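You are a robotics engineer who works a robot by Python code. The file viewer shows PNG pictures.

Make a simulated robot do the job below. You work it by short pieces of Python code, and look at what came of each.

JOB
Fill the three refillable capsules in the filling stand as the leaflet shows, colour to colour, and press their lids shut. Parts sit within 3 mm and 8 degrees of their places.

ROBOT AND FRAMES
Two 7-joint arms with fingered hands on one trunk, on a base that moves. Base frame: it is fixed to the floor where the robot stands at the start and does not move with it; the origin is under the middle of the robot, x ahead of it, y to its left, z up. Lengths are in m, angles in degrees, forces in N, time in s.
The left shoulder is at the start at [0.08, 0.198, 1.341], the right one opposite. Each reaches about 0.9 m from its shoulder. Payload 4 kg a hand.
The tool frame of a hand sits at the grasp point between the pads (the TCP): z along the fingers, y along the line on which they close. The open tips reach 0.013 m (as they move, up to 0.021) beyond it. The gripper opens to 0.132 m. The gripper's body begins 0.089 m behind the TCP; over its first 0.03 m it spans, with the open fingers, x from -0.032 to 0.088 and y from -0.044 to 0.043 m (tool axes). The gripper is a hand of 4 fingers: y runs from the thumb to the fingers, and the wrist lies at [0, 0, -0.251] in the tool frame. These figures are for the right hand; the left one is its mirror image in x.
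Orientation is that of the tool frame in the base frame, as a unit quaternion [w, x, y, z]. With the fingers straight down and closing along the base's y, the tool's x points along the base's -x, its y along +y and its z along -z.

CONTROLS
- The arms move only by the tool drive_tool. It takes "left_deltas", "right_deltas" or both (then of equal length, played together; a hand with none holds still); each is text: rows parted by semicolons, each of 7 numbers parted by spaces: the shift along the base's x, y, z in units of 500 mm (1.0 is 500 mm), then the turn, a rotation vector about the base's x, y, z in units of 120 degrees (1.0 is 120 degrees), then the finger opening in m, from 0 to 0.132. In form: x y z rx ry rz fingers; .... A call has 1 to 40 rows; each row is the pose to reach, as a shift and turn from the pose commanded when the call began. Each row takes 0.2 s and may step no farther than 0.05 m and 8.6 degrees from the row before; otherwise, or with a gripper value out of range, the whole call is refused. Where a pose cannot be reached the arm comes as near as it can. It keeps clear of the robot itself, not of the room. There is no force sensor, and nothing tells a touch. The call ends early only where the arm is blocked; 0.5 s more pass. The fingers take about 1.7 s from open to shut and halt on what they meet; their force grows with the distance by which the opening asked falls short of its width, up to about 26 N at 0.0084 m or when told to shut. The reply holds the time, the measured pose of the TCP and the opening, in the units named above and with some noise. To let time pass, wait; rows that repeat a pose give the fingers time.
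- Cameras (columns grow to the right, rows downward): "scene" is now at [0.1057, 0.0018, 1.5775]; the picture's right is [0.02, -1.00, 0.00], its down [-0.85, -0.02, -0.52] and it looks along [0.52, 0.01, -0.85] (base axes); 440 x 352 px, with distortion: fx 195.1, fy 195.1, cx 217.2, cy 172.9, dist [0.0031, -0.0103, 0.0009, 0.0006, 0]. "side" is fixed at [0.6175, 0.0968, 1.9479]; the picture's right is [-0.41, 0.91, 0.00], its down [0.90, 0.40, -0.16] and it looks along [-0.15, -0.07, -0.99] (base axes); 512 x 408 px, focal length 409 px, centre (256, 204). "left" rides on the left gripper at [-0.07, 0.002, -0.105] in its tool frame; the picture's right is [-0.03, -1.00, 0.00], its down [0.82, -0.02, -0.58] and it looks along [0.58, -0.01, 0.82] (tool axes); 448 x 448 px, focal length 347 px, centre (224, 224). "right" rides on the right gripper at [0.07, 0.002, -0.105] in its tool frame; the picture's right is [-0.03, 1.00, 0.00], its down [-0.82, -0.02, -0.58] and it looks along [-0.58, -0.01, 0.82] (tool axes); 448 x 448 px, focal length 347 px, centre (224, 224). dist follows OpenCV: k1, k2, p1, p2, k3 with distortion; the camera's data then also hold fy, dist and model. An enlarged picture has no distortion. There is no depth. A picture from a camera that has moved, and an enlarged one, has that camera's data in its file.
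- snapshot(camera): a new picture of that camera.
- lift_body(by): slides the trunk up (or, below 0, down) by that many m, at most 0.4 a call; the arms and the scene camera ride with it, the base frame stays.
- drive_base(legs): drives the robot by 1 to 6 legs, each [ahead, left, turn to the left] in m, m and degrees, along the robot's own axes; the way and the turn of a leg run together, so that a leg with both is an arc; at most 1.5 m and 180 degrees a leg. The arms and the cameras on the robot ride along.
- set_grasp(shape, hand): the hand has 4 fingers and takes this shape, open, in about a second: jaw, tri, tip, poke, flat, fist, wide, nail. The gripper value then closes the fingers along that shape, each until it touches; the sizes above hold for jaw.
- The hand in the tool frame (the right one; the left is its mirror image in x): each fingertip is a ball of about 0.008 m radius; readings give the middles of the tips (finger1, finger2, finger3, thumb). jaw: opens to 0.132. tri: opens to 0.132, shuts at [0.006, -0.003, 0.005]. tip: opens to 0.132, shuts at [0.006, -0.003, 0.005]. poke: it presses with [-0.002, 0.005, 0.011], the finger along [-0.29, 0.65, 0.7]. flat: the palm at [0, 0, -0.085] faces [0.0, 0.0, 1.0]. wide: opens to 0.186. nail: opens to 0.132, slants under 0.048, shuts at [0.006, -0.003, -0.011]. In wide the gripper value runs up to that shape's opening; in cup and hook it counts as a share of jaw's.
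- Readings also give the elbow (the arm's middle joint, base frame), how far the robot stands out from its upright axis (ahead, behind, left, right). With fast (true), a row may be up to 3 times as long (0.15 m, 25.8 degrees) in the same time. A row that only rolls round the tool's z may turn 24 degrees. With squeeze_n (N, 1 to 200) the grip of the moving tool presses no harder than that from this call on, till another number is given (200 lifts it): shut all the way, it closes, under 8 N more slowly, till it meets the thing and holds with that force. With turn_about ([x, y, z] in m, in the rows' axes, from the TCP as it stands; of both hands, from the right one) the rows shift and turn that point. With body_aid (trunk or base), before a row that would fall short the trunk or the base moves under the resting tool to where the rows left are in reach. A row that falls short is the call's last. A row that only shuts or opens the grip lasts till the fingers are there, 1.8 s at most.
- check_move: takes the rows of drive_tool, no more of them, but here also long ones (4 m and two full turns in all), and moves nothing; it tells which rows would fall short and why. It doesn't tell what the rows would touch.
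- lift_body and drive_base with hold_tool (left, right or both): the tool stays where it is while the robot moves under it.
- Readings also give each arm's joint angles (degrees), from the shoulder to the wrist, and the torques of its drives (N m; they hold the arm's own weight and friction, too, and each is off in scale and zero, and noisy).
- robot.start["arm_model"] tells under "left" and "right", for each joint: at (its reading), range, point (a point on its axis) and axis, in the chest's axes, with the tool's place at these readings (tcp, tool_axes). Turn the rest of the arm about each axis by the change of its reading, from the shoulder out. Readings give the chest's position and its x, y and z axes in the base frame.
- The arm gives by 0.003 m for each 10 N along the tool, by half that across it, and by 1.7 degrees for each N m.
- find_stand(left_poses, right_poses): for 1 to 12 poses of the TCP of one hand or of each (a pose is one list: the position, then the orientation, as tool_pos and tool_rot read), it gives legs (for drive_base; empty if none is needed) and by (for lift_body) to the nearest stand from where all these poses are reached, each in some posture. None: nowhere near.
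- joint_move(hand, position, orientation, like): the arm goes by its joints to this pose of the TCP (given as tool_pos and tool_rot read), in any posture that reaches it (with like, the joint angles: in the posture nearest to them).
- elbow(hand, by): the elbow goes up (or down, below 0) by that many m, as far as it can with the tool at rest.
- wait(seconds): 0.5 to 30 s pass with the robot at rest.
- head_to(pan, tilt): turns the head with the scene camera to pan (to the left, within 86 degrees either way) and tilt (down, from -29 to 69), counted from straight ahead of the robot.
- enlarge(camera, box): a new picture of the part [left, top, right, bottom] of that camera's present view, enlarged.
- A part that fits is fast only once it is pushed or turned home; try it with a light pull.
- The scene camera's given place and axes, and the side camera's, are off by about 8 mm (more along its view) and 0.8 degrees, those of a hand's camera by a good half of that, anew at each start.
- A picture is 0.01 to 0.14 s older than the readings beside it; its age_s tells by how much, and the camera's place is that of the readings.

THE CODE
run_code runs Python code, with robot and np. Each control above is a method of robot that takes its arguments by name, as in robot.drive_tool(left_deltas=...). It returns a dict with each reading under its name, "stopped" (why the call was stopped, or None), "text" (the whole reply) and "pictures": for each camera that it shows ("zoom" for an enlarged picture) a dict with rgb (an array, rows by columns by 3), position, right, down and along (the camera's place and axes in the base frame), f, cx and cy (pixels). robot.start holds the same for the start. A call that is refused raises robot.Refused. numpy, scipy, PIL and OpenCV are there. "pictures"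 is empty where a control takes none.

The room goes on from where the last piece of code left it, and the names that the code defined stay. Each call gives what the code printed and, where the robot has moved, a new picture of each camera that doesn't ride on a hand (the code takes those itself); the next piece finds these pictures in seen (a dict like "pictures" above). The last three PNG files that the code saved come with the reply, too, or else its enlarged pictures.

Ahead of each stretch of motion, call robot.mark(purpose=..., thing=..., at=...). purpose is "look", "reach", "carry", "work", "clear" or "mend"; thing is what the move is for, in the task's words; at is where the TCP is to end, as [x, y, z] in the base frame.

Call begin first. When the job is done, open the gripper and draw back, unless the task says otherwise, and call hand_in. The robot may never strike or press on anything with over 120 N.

Request:
begin()

```text
The code runs in /workdir/runs/start0.
time: 0.0
left_tool_pos: [0.4866, 0.21, 0.9861]
left_tool_rot: [0.0, 0.001, 1.0, 0.0]
left_width: 0.1319
left_shape: jaw
left_fingertips: [[-0.0182, 0.0739, 0.0047], [0.0179, 0.0741, 0.0054], [0.0176, -0.0734, 0.0047], [-0.0185, -0.074, 0.0052]]
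left_joint angles: [1.6, -16.2, 77.6, 56.0, 108.4, 161.1, -163.2]
left_joint torques: [-0.2, 9.03, 11.74, 5.57, 0.02, 0.05, 0.02]
left_elbow: [0.2006, 0.2008, 1.1293]
right_tool_pos: [0.3315, -0.2031, 0.9863]
right_tool_rot: [-0.001, 0.0, 1.0, 0.0]
right_width: 0.1318
right_shape: jaw
right_fingertips: [[0.0179, 0.0741, 0.005], [-0.0175, 0.0745, 0.0049], [-0.0183, -0.0739, 0.0049], [0.018, -0.0738, 0.0045]]
right_joint angles: [1.3, -62.0, 89.9, 89.5, 108.1, 161.4, 16.8]
right_joint torques: [0.71, 2.67, 9.51, 5.71, -0.05, -0.07, 0.1]
right_elbow: [0.0443, -0.1981, 1.1314]
trunk travel left (down, up): [-0.75, 0.09]
robot x, y, heading: [0.0006, -0.0001, 0.2]
stands out: [0.581, 0.275, 0.292, 0.286]
chest position: [0.0009, -0.0009, 1.3402]
chest axes: [[1.0, 0.0, -0.0013], [0.0, 1.0, 0.0], [0.0013, 0.0, 1.0]]
head pan, tilt: [1.4, 58.6]
at 0 s; pictures: scene, side
```

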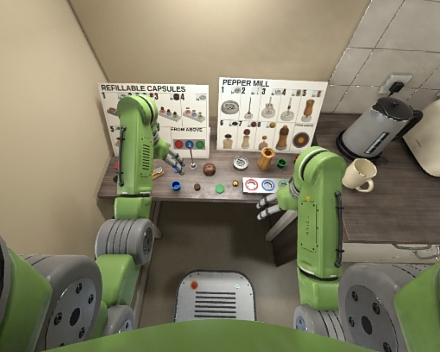

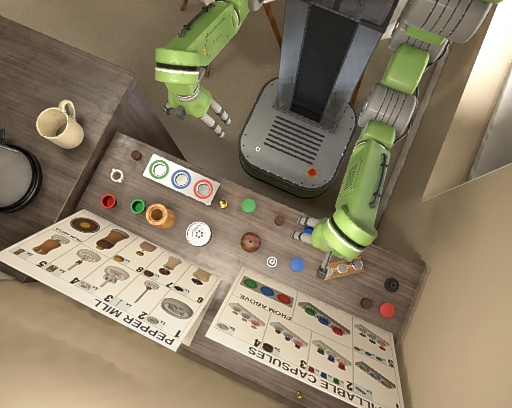

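```python
from PIL import Image
print(robot.start.keys())
for k,v in robot.start['pictures'].items():
    print(k,{a:b for a,b in v.items() if a!='rgb'})
print(robot.start['arm_model'])
def sv(r,name,key='zoom'):
    Image.fromarray(r['pictures'][key]['rgb']).save(name)
r=robot.enlarge(camera='scene',box=[90,75,215,175]); sv(r,'a.png'); print(r['text']); print({a:b for a,b in r['pictures']['zoom'].items() if a!='rgb'}, r['pictures']['zoom']['rgb'].shape)
r=robot.enlarge(camera='side',box=[205,260,410,408]); Image.fromarray(r['pictures']['zoom']['rgb']).rotate(180).save('b.png')
r=robot.enlarge(camera='side',box=[80,130,260,270]); sv(r,'c.png')
```

```text
dict_keys(['stopped', 'text', 'time', 'left_tool_pos', 'left_tool_rot', 'left_width', 'left_shape', 'left_fingertips', 'left_joint angles', 'left_joint torques', 'left_elbow', 'right_tool_pos', 'right_tool_rot', 'right_width', 'right_shape', 'right_fingertips', 'right_joint angles', 'right_joint torques', 'right_elbow', 'trunk travel left (down, up)', 'robot x, y, heading', 'stands out', 'chest position', 'chest axes', 'head pan, tilt', 'pictures', 'arm_model'])
scene {'position': array([0.1057, 0.0018, 1.5775]), 'right': array([ 0.0246, -0.9997,  0.    ]), 'down': array([-0.8543, -0.021 , -0.5193]), 'along': array([ 0.5192,  0.0128, -0.8546]), 'f': 195.1, 'cx': 217.2, 'cy': 172.9, 'fy': 195.1, 'dist': array([ 0.0031, -0.0103,  0.0009,  0.0006,  0.    ]), 'model': 'radial', 'age_s': 0.046}
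right {'position': array([ 0.2609, -0.2006,  1.0901]), 'right': array([0.0253, 0.9997, 0.0015]), 'down': array([ 0.816 , -0.0216,  0.5776]), 'along': array([ 0.5774, -0.0134, -0.8163]), 'f': 346.9, 'cx': 224.0, 'cy': 224.0, 'age_s': 0.053}
left {'position': array([0.5567, 0.2094, 1.0913]), 'right': array([ 2.490e-02, -9.997e-01,  2.000e-04]), 'down': array([-0.8153, -0.0203,  0.5788]), 'along': array([-0.5786, -0.0145, -0.8155]), 'f': 346.9, 'cx': 224.0, 'cy': 224.0, 'age_s': 0.041}
side {'position': array([0.6175, 0.0968, 1.9479]), 'right': array([-0.4073,  0.9133,  0.    ]), 'down': array([ 0.9015,  0.402 , -0.16  ]), 'along': array([-0.1461, -0.0652, -0.9871]), 'f': 408.9, 'cx': 256.0, 'cy': 204.0, 'age_s': 0.034}
{'left': {'at': [1.6, -16.19, 77.57, 55.99, 108.41, 161.1, -163.19], 'range': [[-107.0, 107.0], [-66.0, 124.0], [-26.0, 95.0], [2.0, 147.0], [-164.0, 164.0], [-164.0, 164.0], [-172.0, 172.0]], 'point': [[0.0781, 0.1975, 0.1003], [0.0783, 0.1975, 0.0002], [0.0317, 0.1962, -0.1611], [0.1963, 0.2008, -0.2097], [0.2995, 0.2037, -0.1967], [0.4836, 0.2089, -0.1011], [0.4837, 0.2089, -0.1711]], 'axis': [[-0.0013, 0.0, 1.0], [0.028, -0.9996, 0.0], [0.028, -0.9996, 0.0], [0.028, -0.9996, 0.0], [-0.8871, -0.0249, -0.4608], [-0.8298, 0.2504, 0.4987], [-0.0018, 0.0001, 1.0]], 'slides': [False, False, False, False, False, False, False], 'tcp': [0.4841, 0.2088, -0.3524], 'tool_axes': [[-1.0, -0.0002, -0.0018], [-0.0002, 1.0, -0.0001], [0.0018, -0.0001, -1.0]]}, 'right': {'at': [1.29, -61.96, 89.91, 89.5, 108.11, 161.42, 16.82], 'range': [[-107.0, 107.0], [-66.0, 124.0], [-26.0, 95.0], [2.0, 147.0], [-164.0, 164.0], [-164.0, 164.0], [-172.0, 172.0]], 'point': [[0.0781, -0.1976, 0.1003], [0.0783, -0.1976, 0.0002], [-0.0698, -0.1942, -0.0789], [0.0409, -0.1967, -0.2102], [0.1441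, -0.199, -0.1971], [0.328, -0.2032, -0.1012], [0.3282, -0.2032, -0.1712]], 'axis': [[0.0013, 0.0, -1.0], [-0.0226, -0.9997, 0.0], [-0.0226, -0.9997, 0.0], [-0.0226, -0.9997, 0.0], [0.8866, -0.0201, 0.4621], [0.8297, 0.2505, -0.4988], [0.0017, 0.0001, -1.0]], 'slides': [False, False, False, False, False, False, False], 'tcp': [0.3285, -0.2032, -0.3526], 'tool_axes': [[-1.0, 0.0, -0.0016], [0.0, 1.0, 0.0001], [0.0017, 0.0001, -1.0]]}}
3.49 times; it has an f, cx and cy of its own
{'position': array([0.1057, 0.0018, 1.5775]), 'right': array([ 0.0246, -0.9997,  0.    ]), 'down': array([-0.8543, -0.021 , -0.5193]), 'along': array([ 0.5192,  0.0128, -0.8546]), 'f': 680.6, 'cx': 446.7, 'cy': 343.4, 'age_s': 0.046} (351, 440, 3)
at 0 s; pictures: a.png, b.png, c.png
```

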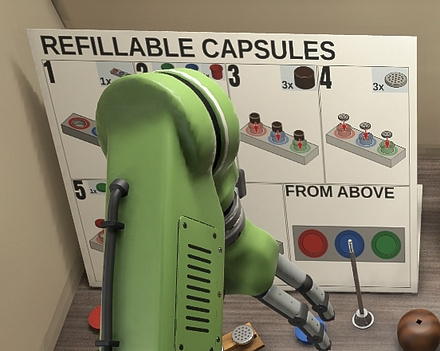

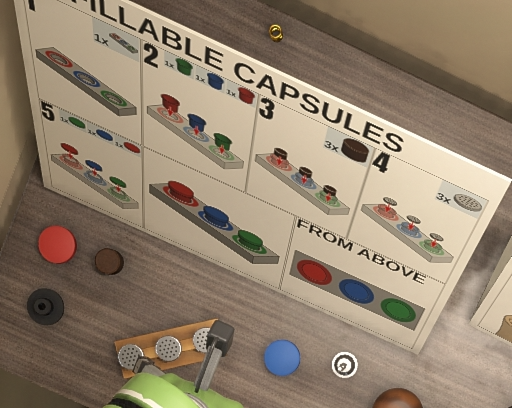

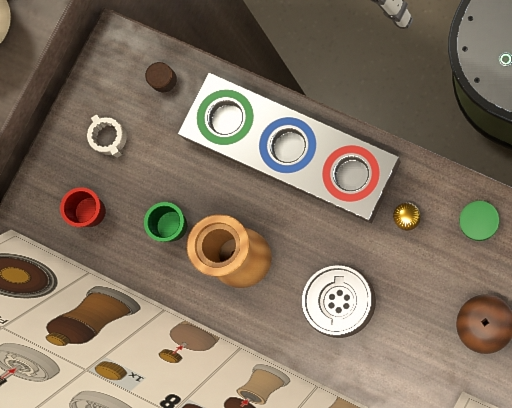

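```python
def enl(cam,box,name=None,rot=0,scale=2):
    r=robot.enlarge(camera=cam,box=box); p=r['pictures']['zoom']
    if name:
        im=Image.fromarray(p['rgb']); im=im.resize((im.width*scale,im.height*scale),Image.LANCZOS)
        if rot: im=im.rotate(rot,expand=True,resample=Image.BICUBIC)
        im.save(name)
    return p
enl('side',[320,318,405,408],'a.png',rot=204)
enl('side',[270,310,355,400],'b.png',rot=204)
enl('side',[212,285,305,375],'c.png',rot=204)
```

```text
at 0 s; pictures: a.png, b.png, c.png
```

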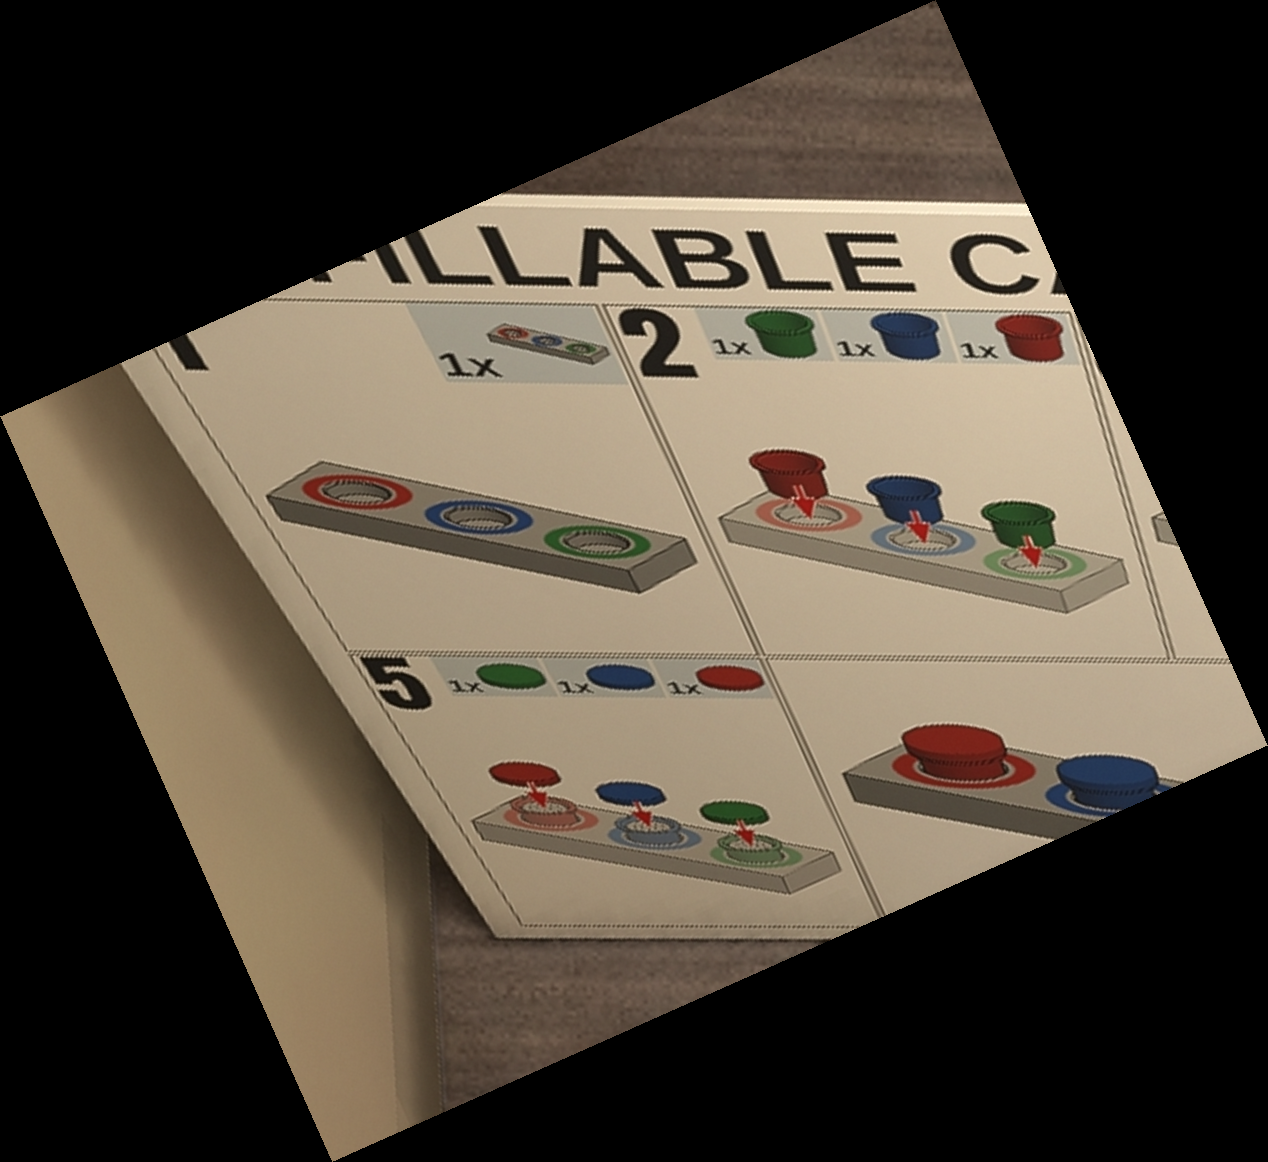

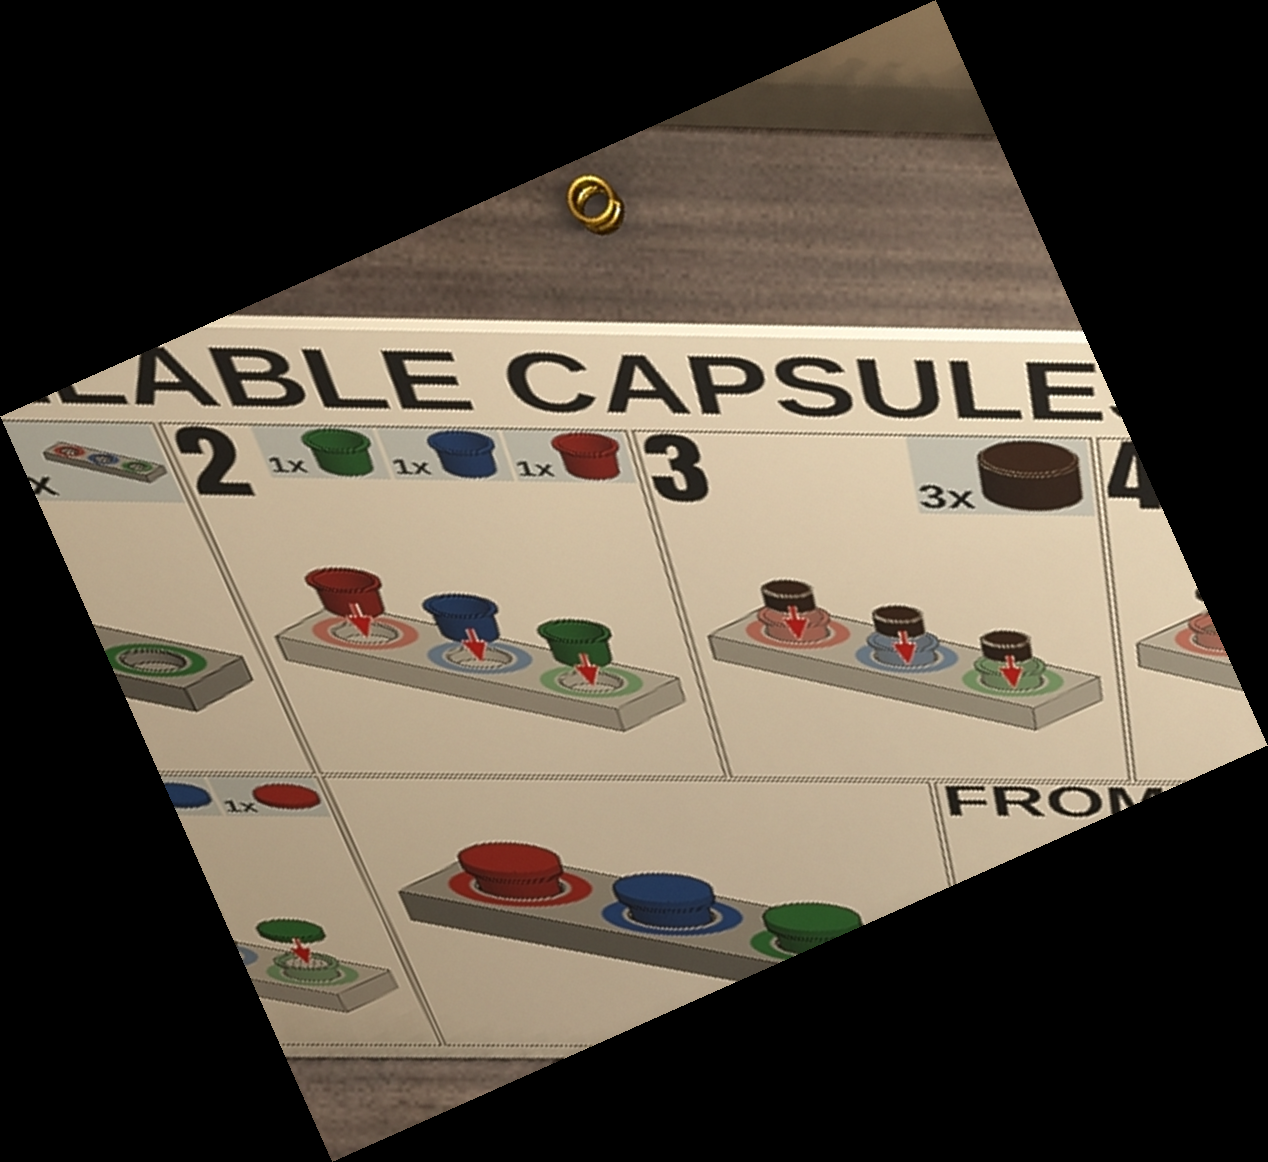

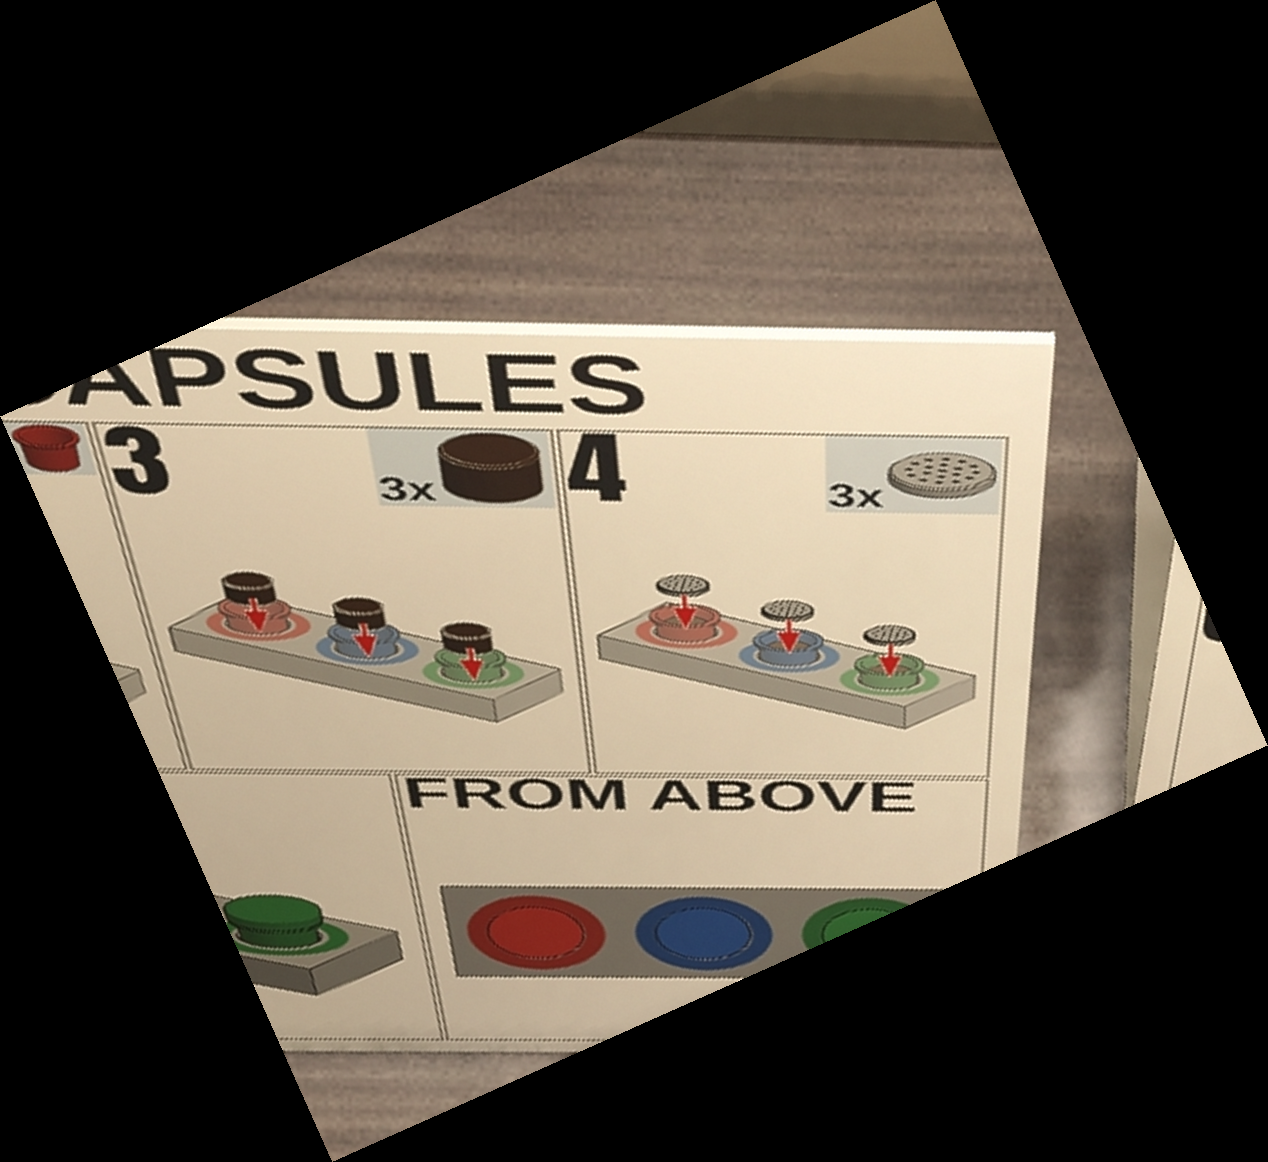

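```python
enl('side',[315,245,405,325],'a.png')
enl('side',[235,190,330,280],'b.png')
l=robot.snapshot(camera='left')['pictures']['left']; rr=robot.snapshot(camera='right')['pictures']['right']
Image.fromarray(np.hstack([l['rgb'],rr['rgb']])).resize((1792,896),Image.LANCZOS).save('c.png')
```

```text
at 0 s; pictures: a.png, b.png, c.png
```

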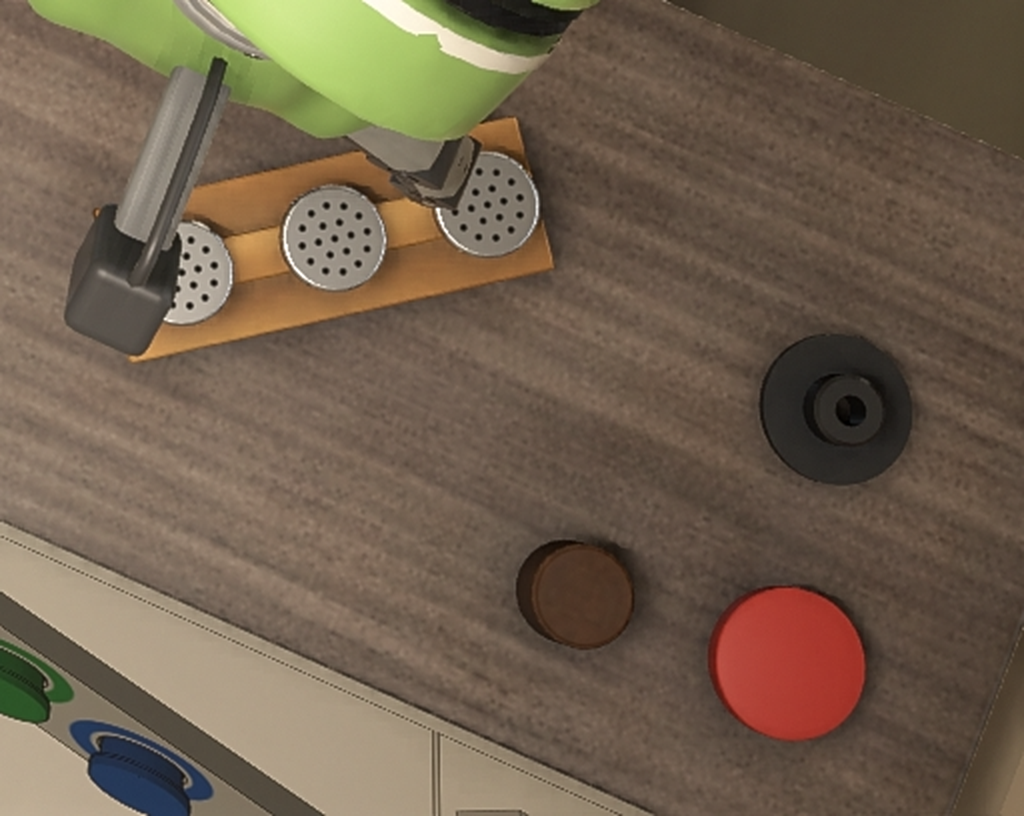

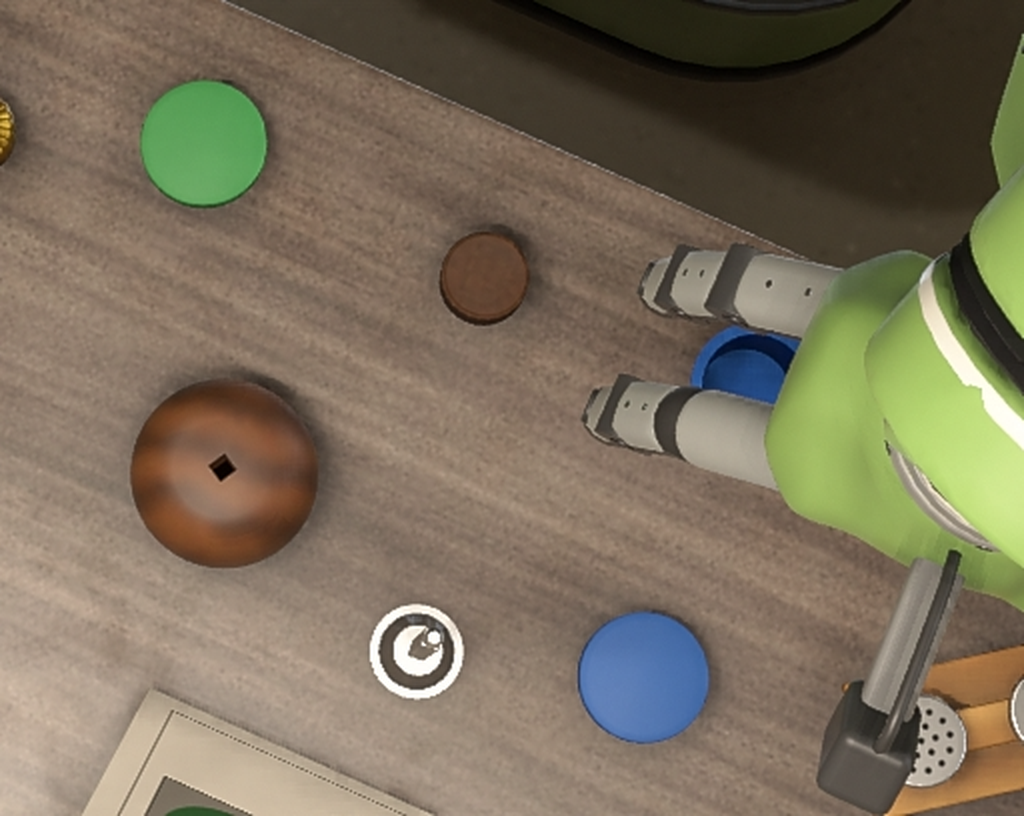

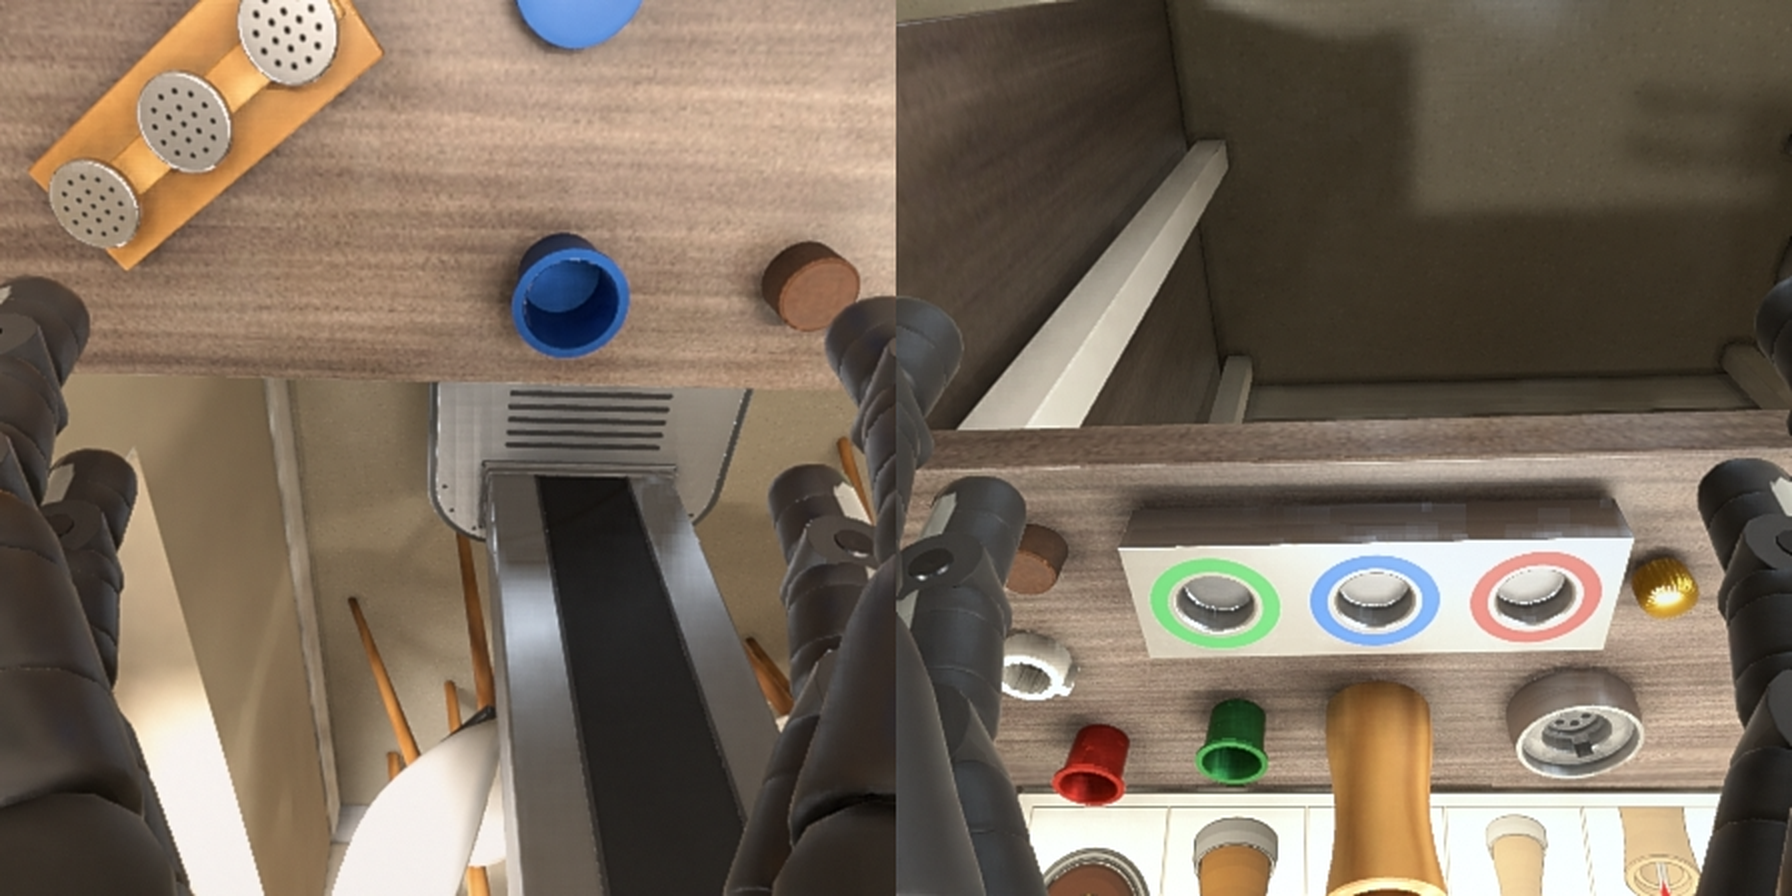

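```python
enl('scene',[105,145,190,205],'a.png')
enl('scene',[165,145,245,205],'b.png')
enl('scene',[228,140,308,204],'c.png')
```

```text
at 0 s; pictures: a.png, b.png, c.png
```

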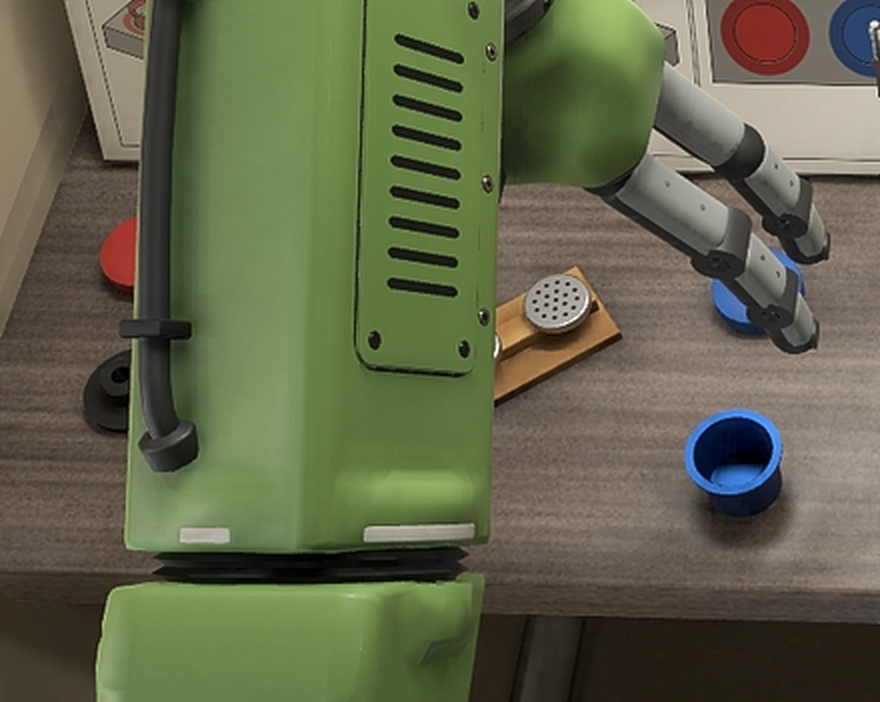

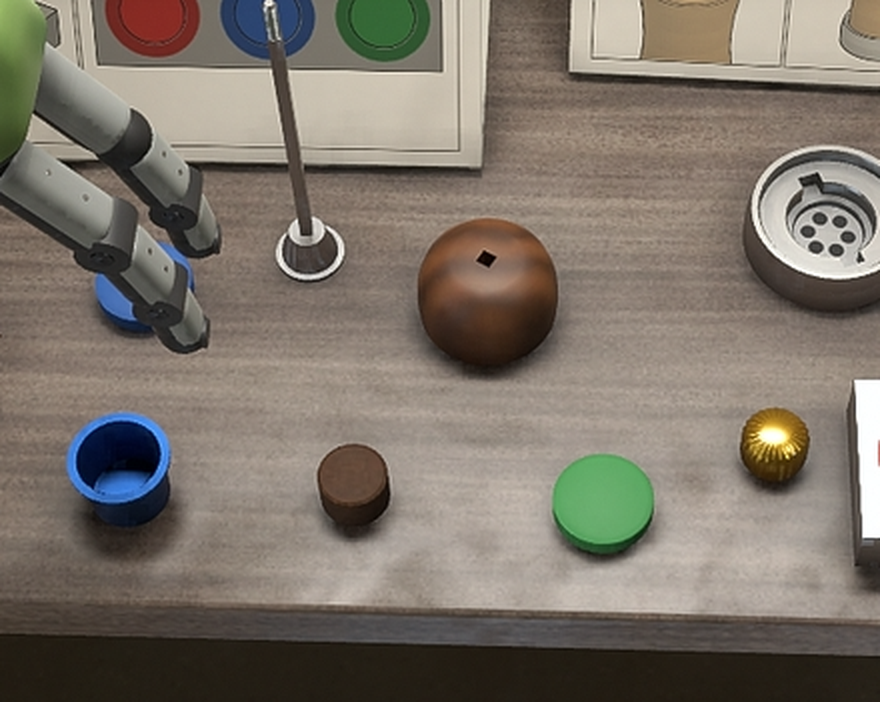

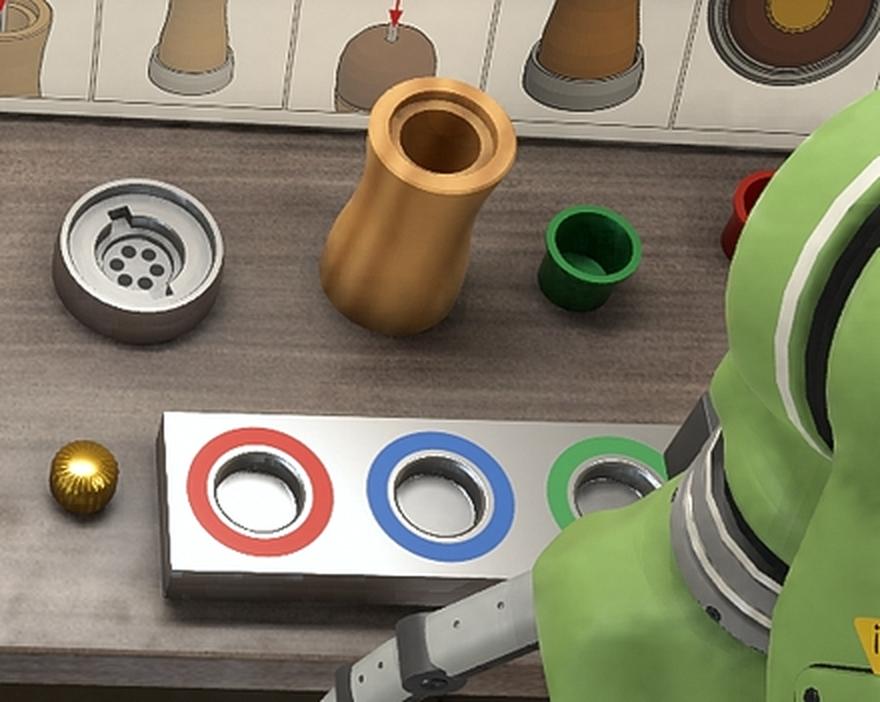

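```python
import cv2, pickle
from scipy.spatial.transform import Rotation as Rot
from scipy.optimize import least_squares
def Rm(p): return np.array([p['right'],p['down'],p['along']])
def ray(p,u,v):
    d=Rm(p).T@np.array([(u-p['cx'])/p['f'],(v-p['cy'])/p.get('fy',p['f']),1.0]); return d/np.linalg.norm(d)
def proj(p,X):
    X=np.asarray(X,float); c=(X-p['position'])@Rm(p).T
    return np.stack([p['cx']+p['f']*c[...,0]/c[...,2],p['cy']+p.get('fy',p['f'])*c[...,1]/c[...,2]],-1)
def onz(p,u,v,z):
    d=ray(p,u,v); return p['position']+d*(z-p['position'][2])/d[2]
def tri(obs):
    A=np.zeros((3,3));b=np.zeros(3)
    for p,u,v in obs:
        d=ray(p,u,v);M=np.eye(3)-np.outer(d,d);A+=M;b+=M@p['position']
    X=np.linalg.solve(A,b)
    return X,[np.linalg.norm(np.cross(X-p['position'],ray(p,u,v))) for p,u,v in obs]
np.set_printoptions(precision=4,suppress=True,linewidth=150)
sA=enl('side',[315,245,405,325]); sB=enl('side',[235,190,330,280]); sC=enl('side',[80,130,260,270])
hA=enl('scene',[105,145,190,205]); hB=enl('scene',[165,145,245,205]); hC=enl('scene',[228,140,308,204])
L0=l;R0=rr
print('green lid',tri([(sB,204/2,143/2),(hB,603/2,499/2)]))
print('puck mid',tri([(sB,485/2,276/2),(hB,352/2,477/2),(L0,818/2,293/2)]))
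print('blue cup',tri([(hB,119/2,457/2),(L0,570/2,301/2)]))
print('mill head',tri([(sB,222/2,467/2),(hB,486/2,258/2)]))
print('sieve1',tri([(sA,181/2,272/2),(hA,558/2,301/2),(L0,288/2,32/2)]))
print('sieve2',tri([(sA,334/2,237/2),(L0,184/2,121/2)]))
print('red ring',tri([(sC,351,173),(hC,260/2,491/2),(R0,(1536-896)/2,598/2)]))
print('blue ring',tri([(sC,287.5,145),(hC,441/2,497/2),(R0,(1375-896)/2,601/2)]))
print('green ring',tri([(sC,225,117),(R0,(1215-896)/2,603/2)]))
print('green cup',tri([(sC,163,222),(hC,593/2,244/2),(R0,(1232-896)/2,762/2)]))
print('red cup',tri([(sC,80.5,207),(R0,(1089-896)/2,783/2)]))
print('mill top',tri([(sC,217,245),(hC,442/2,135/2)]))
print('shaft top',tri([(sB,433/2,638/2),(hB,269/2,3/2)]))
print('shaft base',tri([(sB,417/2,651/2),(hB,310/2,252/2)]))
print('puck R',tri([(sC,159,76),(R0,(1030-896)/2,570/2)]))
for z in [0.84,0.85,0.86]:
    print(z,'red lid',onz(sA,789/2,663/2,z),'puckL',onz(sA,583/2,595/2,z),'blue lid',onz(sB,644/2,677/2,z))
```

```text
green lid (array([0.4689, 0.0039, 0.8552]), [np.float64(0.004189832525494421), np.float64(0.0041898325254944415)])
puck mid (array([0.4704, 0.0937, 0.8777]), [np.float64(0.0077085057676984136), np.float64(0.00507835965549489), np.float64(0.006186053435652385)])
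blue cup (array([0.4677, 0.1725, 0.8873]), [np.float64(0.0038816138522114923), np.float64(0.003881613852211483)])
mill head (array([0.5565, 0.0502, 0.8849]), [np.float64(0.003507661926566819), np.float64(0.0035076619265668246)])
sieve1 (array([0.5419, 0.2608, 0.8716]), [np.float64(0.007761340682721666), np.float64(0.0010726852805642648), np.float64(0.008738004463887113)])
sieve2 (array([0.511 , 0.3067, 0.8191]), [np.float64(0.006296294287287662), np.float64(0.006296294287287762)])
red ring (array([ 0.4792, -0.1231,  0.8856]), [np.float64(0.0062781153485535895), np.float64(0.0063137854083840485), np.float64(0.005131588599132442)])
blue ring (array([ 0.4787, -0.1896,  0.8855]), [np.float64(0.0071725344573880115), np.float64(0.006301739002046079), np.float64(0.005980251117377648)])
green ring (array([ 0.4804, -0.2537,  0.8881]), [np.float64(0.006597848059901415), np.float64(0.006597848059901485)])
green cup (array([ 0.59  , -0.2614,  0.8902]), [np.float64(0.007394548248145283), np.float64(0.006220297694468593), np.float64(0.00662509449507895)])
red cup (array([ 0.6105, -0.3362,  0.8928]), [np.float64(0.0066955613315582245), np.float64(0.006695561331558263)])
mill top (array([ 0.5932, -0.189 ,  0.9434]), [np.float64(0.004271464485830054), np.float64(0.004271464485830149)])
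shaft top (array([0.5812, 0.1216, 1.0049]), [np.float64(0.0032092122866552476), np.float64(0.0032092122866552585)])
shaft base (array([0.5804, 0.1236, 0.8501]), [np.float64(0.003061254358563748), np.float64(0.00306125435856381)])
puck R (array([ 0.4675, -0.3307,  0.8807]), [np.float64(0.0064249663712648555), np.float64(0.006424966371265118)])
0.84 red lid [0.5711 0.4543 0.84  ] puckL [0.5769 0.3994 0.84  ] blue lid [0.5591 0.1912 0.84  ]
0.85 red lid [0.5715 0.4511 0.85  ] puckL [0.5772 0.3967 0.85  ] blue lid [0.5597 0.1903 0.85  ]
0.86 red lid [0.572  0.4479 0.86  ] puckL [0.5776 0.394  0.86  ] blue lid [0.5602 0.1895 0.86  ]
at 0 s; pictures: 018_zoom.png, 019_zoom.png, 020_zoom.png
```

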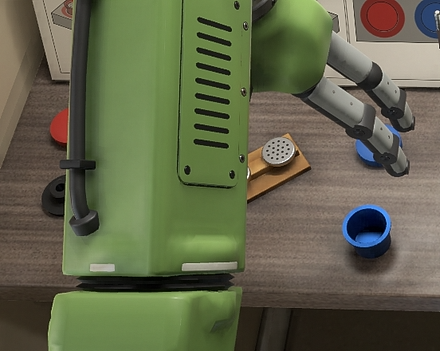

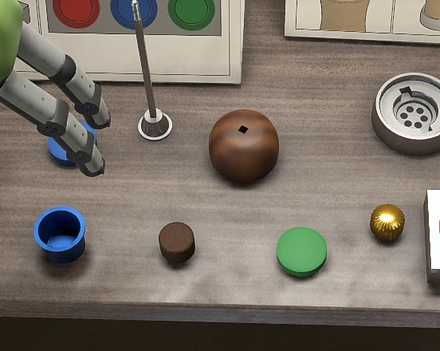

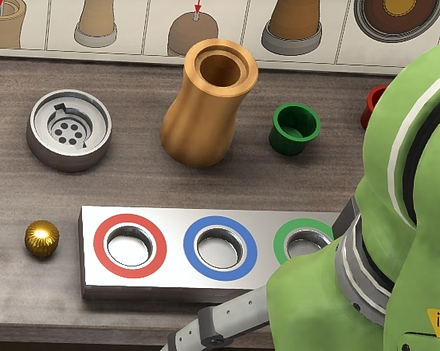

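```python
for i in range(5):
    r=robot.snapshot(camera='right'); p=r['pictures']['right']
    print(p['position'],p['along'],p['right'],[ (k,r[k]) for k in r if k not in('pictures','text')][:6])
print(r['text'])
a=enl('left',[300,130,448,278]); b=enl('right',[0,130,148,278]); c=enl('right',[300,130,448,278]); d=enl('left',[0,130,148,278])
Image.fromarray(np.vstack([np.hstack([d['rgb'],a['rgb']]),np.hstack([b['rgb'],c['rgb']])])).save('a.png')
enl('scene',[245,180,305,228],'b.png')
enl('side',[160,80,245,148],'c.png')
```

```text
[ 0.2609 -0.2006  1.0901] [ 0.5774 -0.0134 -0.8163] [0.0253 0.9997 0.0015] [('stopped', None), ('taken', '')]
[ 0.2609 -0.2006  1.0901] [ 0.5774 -0.0134 -0.8163] [0.0253 0.9997 0.0015] [('stopped', None), ('taken', '')]
[ 0.2609 -0.2006  1.0901] [ 0.5774 -0.0134 -0.8163] [0.0253 0.9997 0.0015] [('stopped', None), ('taken', '')]
[ 0.2609 -0.2006  1.0901] [ 0.5774 -0.0134 -0.8163] [0.0253 0.9997 0.0015] [('stopped', None), ('taken', '')]
[ 0.2609 -0.2006  1.0901] [ 0.5774 -0.0134 -0.8163] [0.0253 0.9997 0.0015] [('stopped', None), ('taken', '')]
taken
at 0 s; pictures: a.png, b.png, c.png
```

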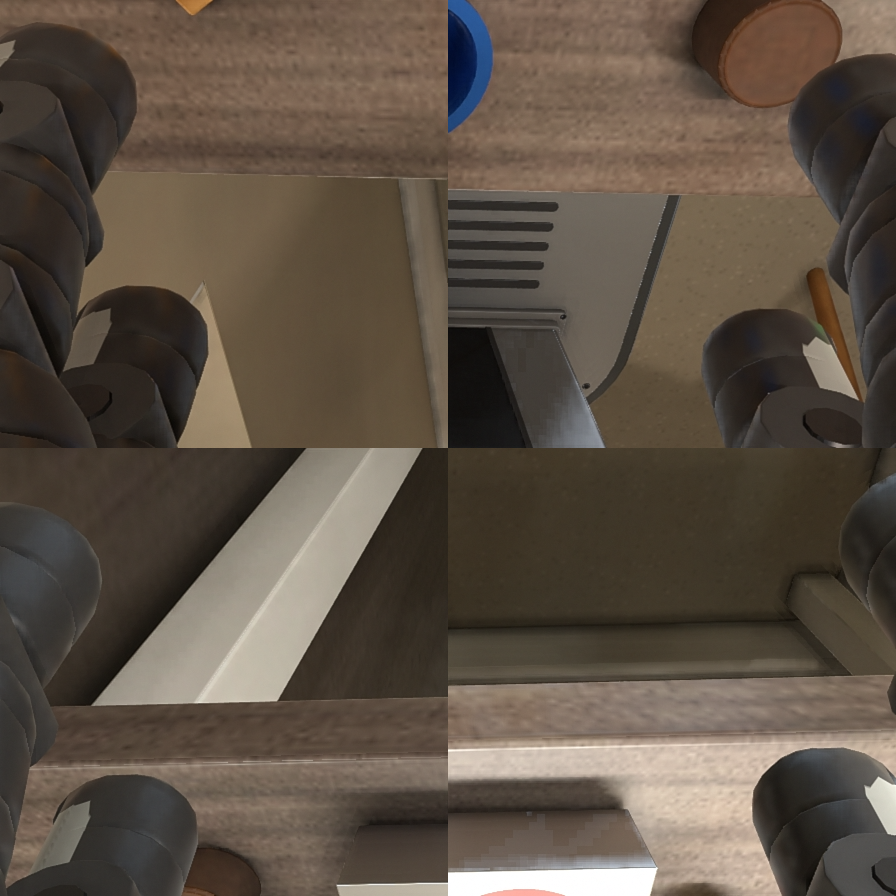

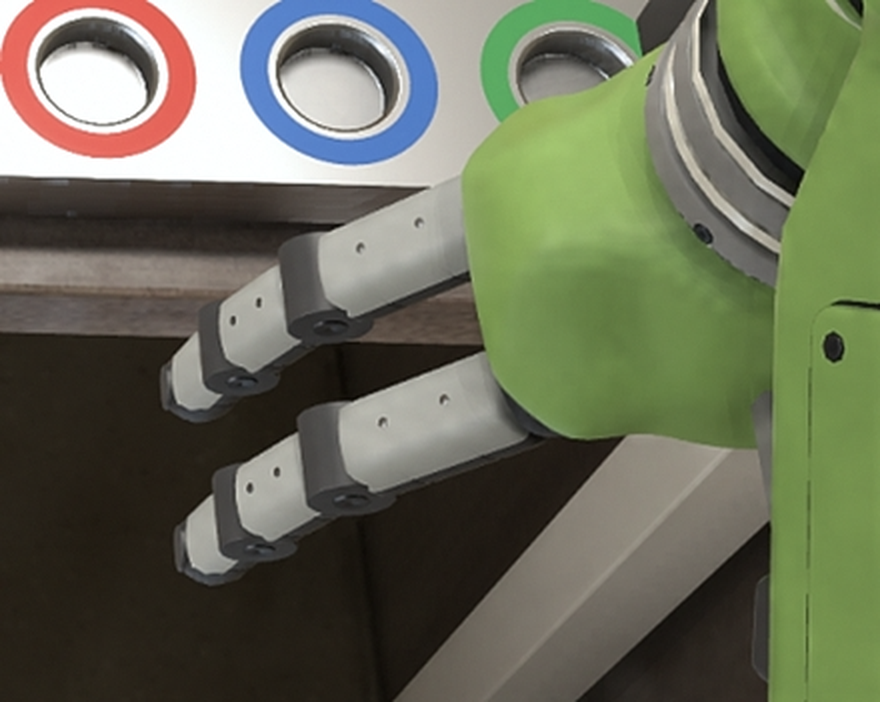

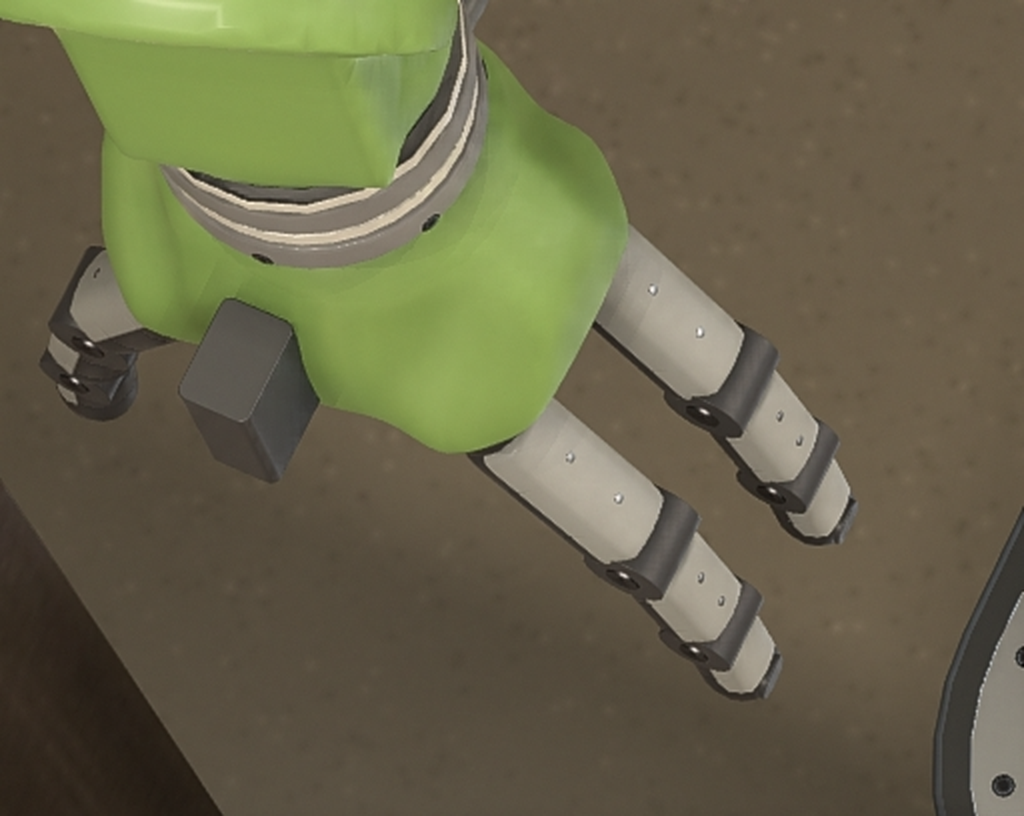

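```python
from scipy.ndimage import map_coordinates, gaussian_filter
st=robot.start
def q2R(q): return Rot.from_quat([q[1],q[2],q[3],q[0]]).as_matrix()
def R2q(R):
    x,y,z,w=Rot.from_matrix(R).as_quat(); return [w,x,y,z]
MOUNT={}
for h in ['left','right']:
    p=st['pictures'][h]; R=q2R(st[h+'_tool_rot']); t=np.array(st[h+'_tool_pos'])
    print(h,R.T@(p['position']-t)); print(Rm(p)@R)
def sph_outline(p,C,r,n=90):
    d=C-p['position'];D=np.linalg.norm(d);d/=D
    a=np.cross(d,p['down']);a/=np.linalg.norm(a);b=np.cross(d,a)
    t=np.linspace(0,2*np.pi,n,endpoint=False); s=r/D
    return proj(p,p['position']+d*np.sqrt(1-s*s)+s*(np.outer(np.cos(t),a)+np.outer(np.sin(t),b)))
def draw(im,pts,col=(255,0,0),s=1,rad=1):
    for u,v in pts:
        if np.isfinite(u) and abs(u)<1e4 and abs(v)<1e4: cv2.circle(im,(int(round((u*s-0.5)*16)),int(round((v*s-0.5)*16))),rad*16,col,-1,cv2.LINE_AA,4)
def bright(im,g=0.55): return (255*(im/255.)**g).astype(np.uint8)
TIPJ=np.array([[0.018,0.074,0.005],[-0.018,0.074,0.005],[-0.018,-0.074,0.005],[0.018,-0.074,0.005]])
tipshots={}
for h,nm in [('left','a.png'),('right','b.png')]:
    p=st['pictures'][h]; R=q2R(st[h+'_tool_rot']); t=np.array(st[h+'_tool_pos']); ims=[]
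    for k in range(4):
        C=t+R@TIPJ[k]; u,v=proj(p,C); u=min(max(u,38),410)
        z=enl(h,[int(u-38),int(v-38),int(u+38),int(v+38)]); tipshots[h,k]=z
        im=bright(z['rgb']).copy(); draw(im,sph_outline(z,C,0.008)); ims.append(im)
    Image.fromarray(np.vstack([np.hstack(ims[:2]),np.hstack(ims[2:])])).save(nm)
```

```text
left [-0.0701 -0.0005 -0.1052]
[[-0.0269 -0.9996 -0.0002]
 [ 0.8153 -0.0219 -0.5788]
 [ 0.5786 -0.0157  0.8155]]
right [ 0.0708  0.0025 -0.1037]
[[-0.0253  0.9997 -0.0016]
 [-0.8148 -0.0216 -0.5792]
 [-0.579  -0.0134  0.8151]]
at 0 s; pictures: a.png, b.png
```

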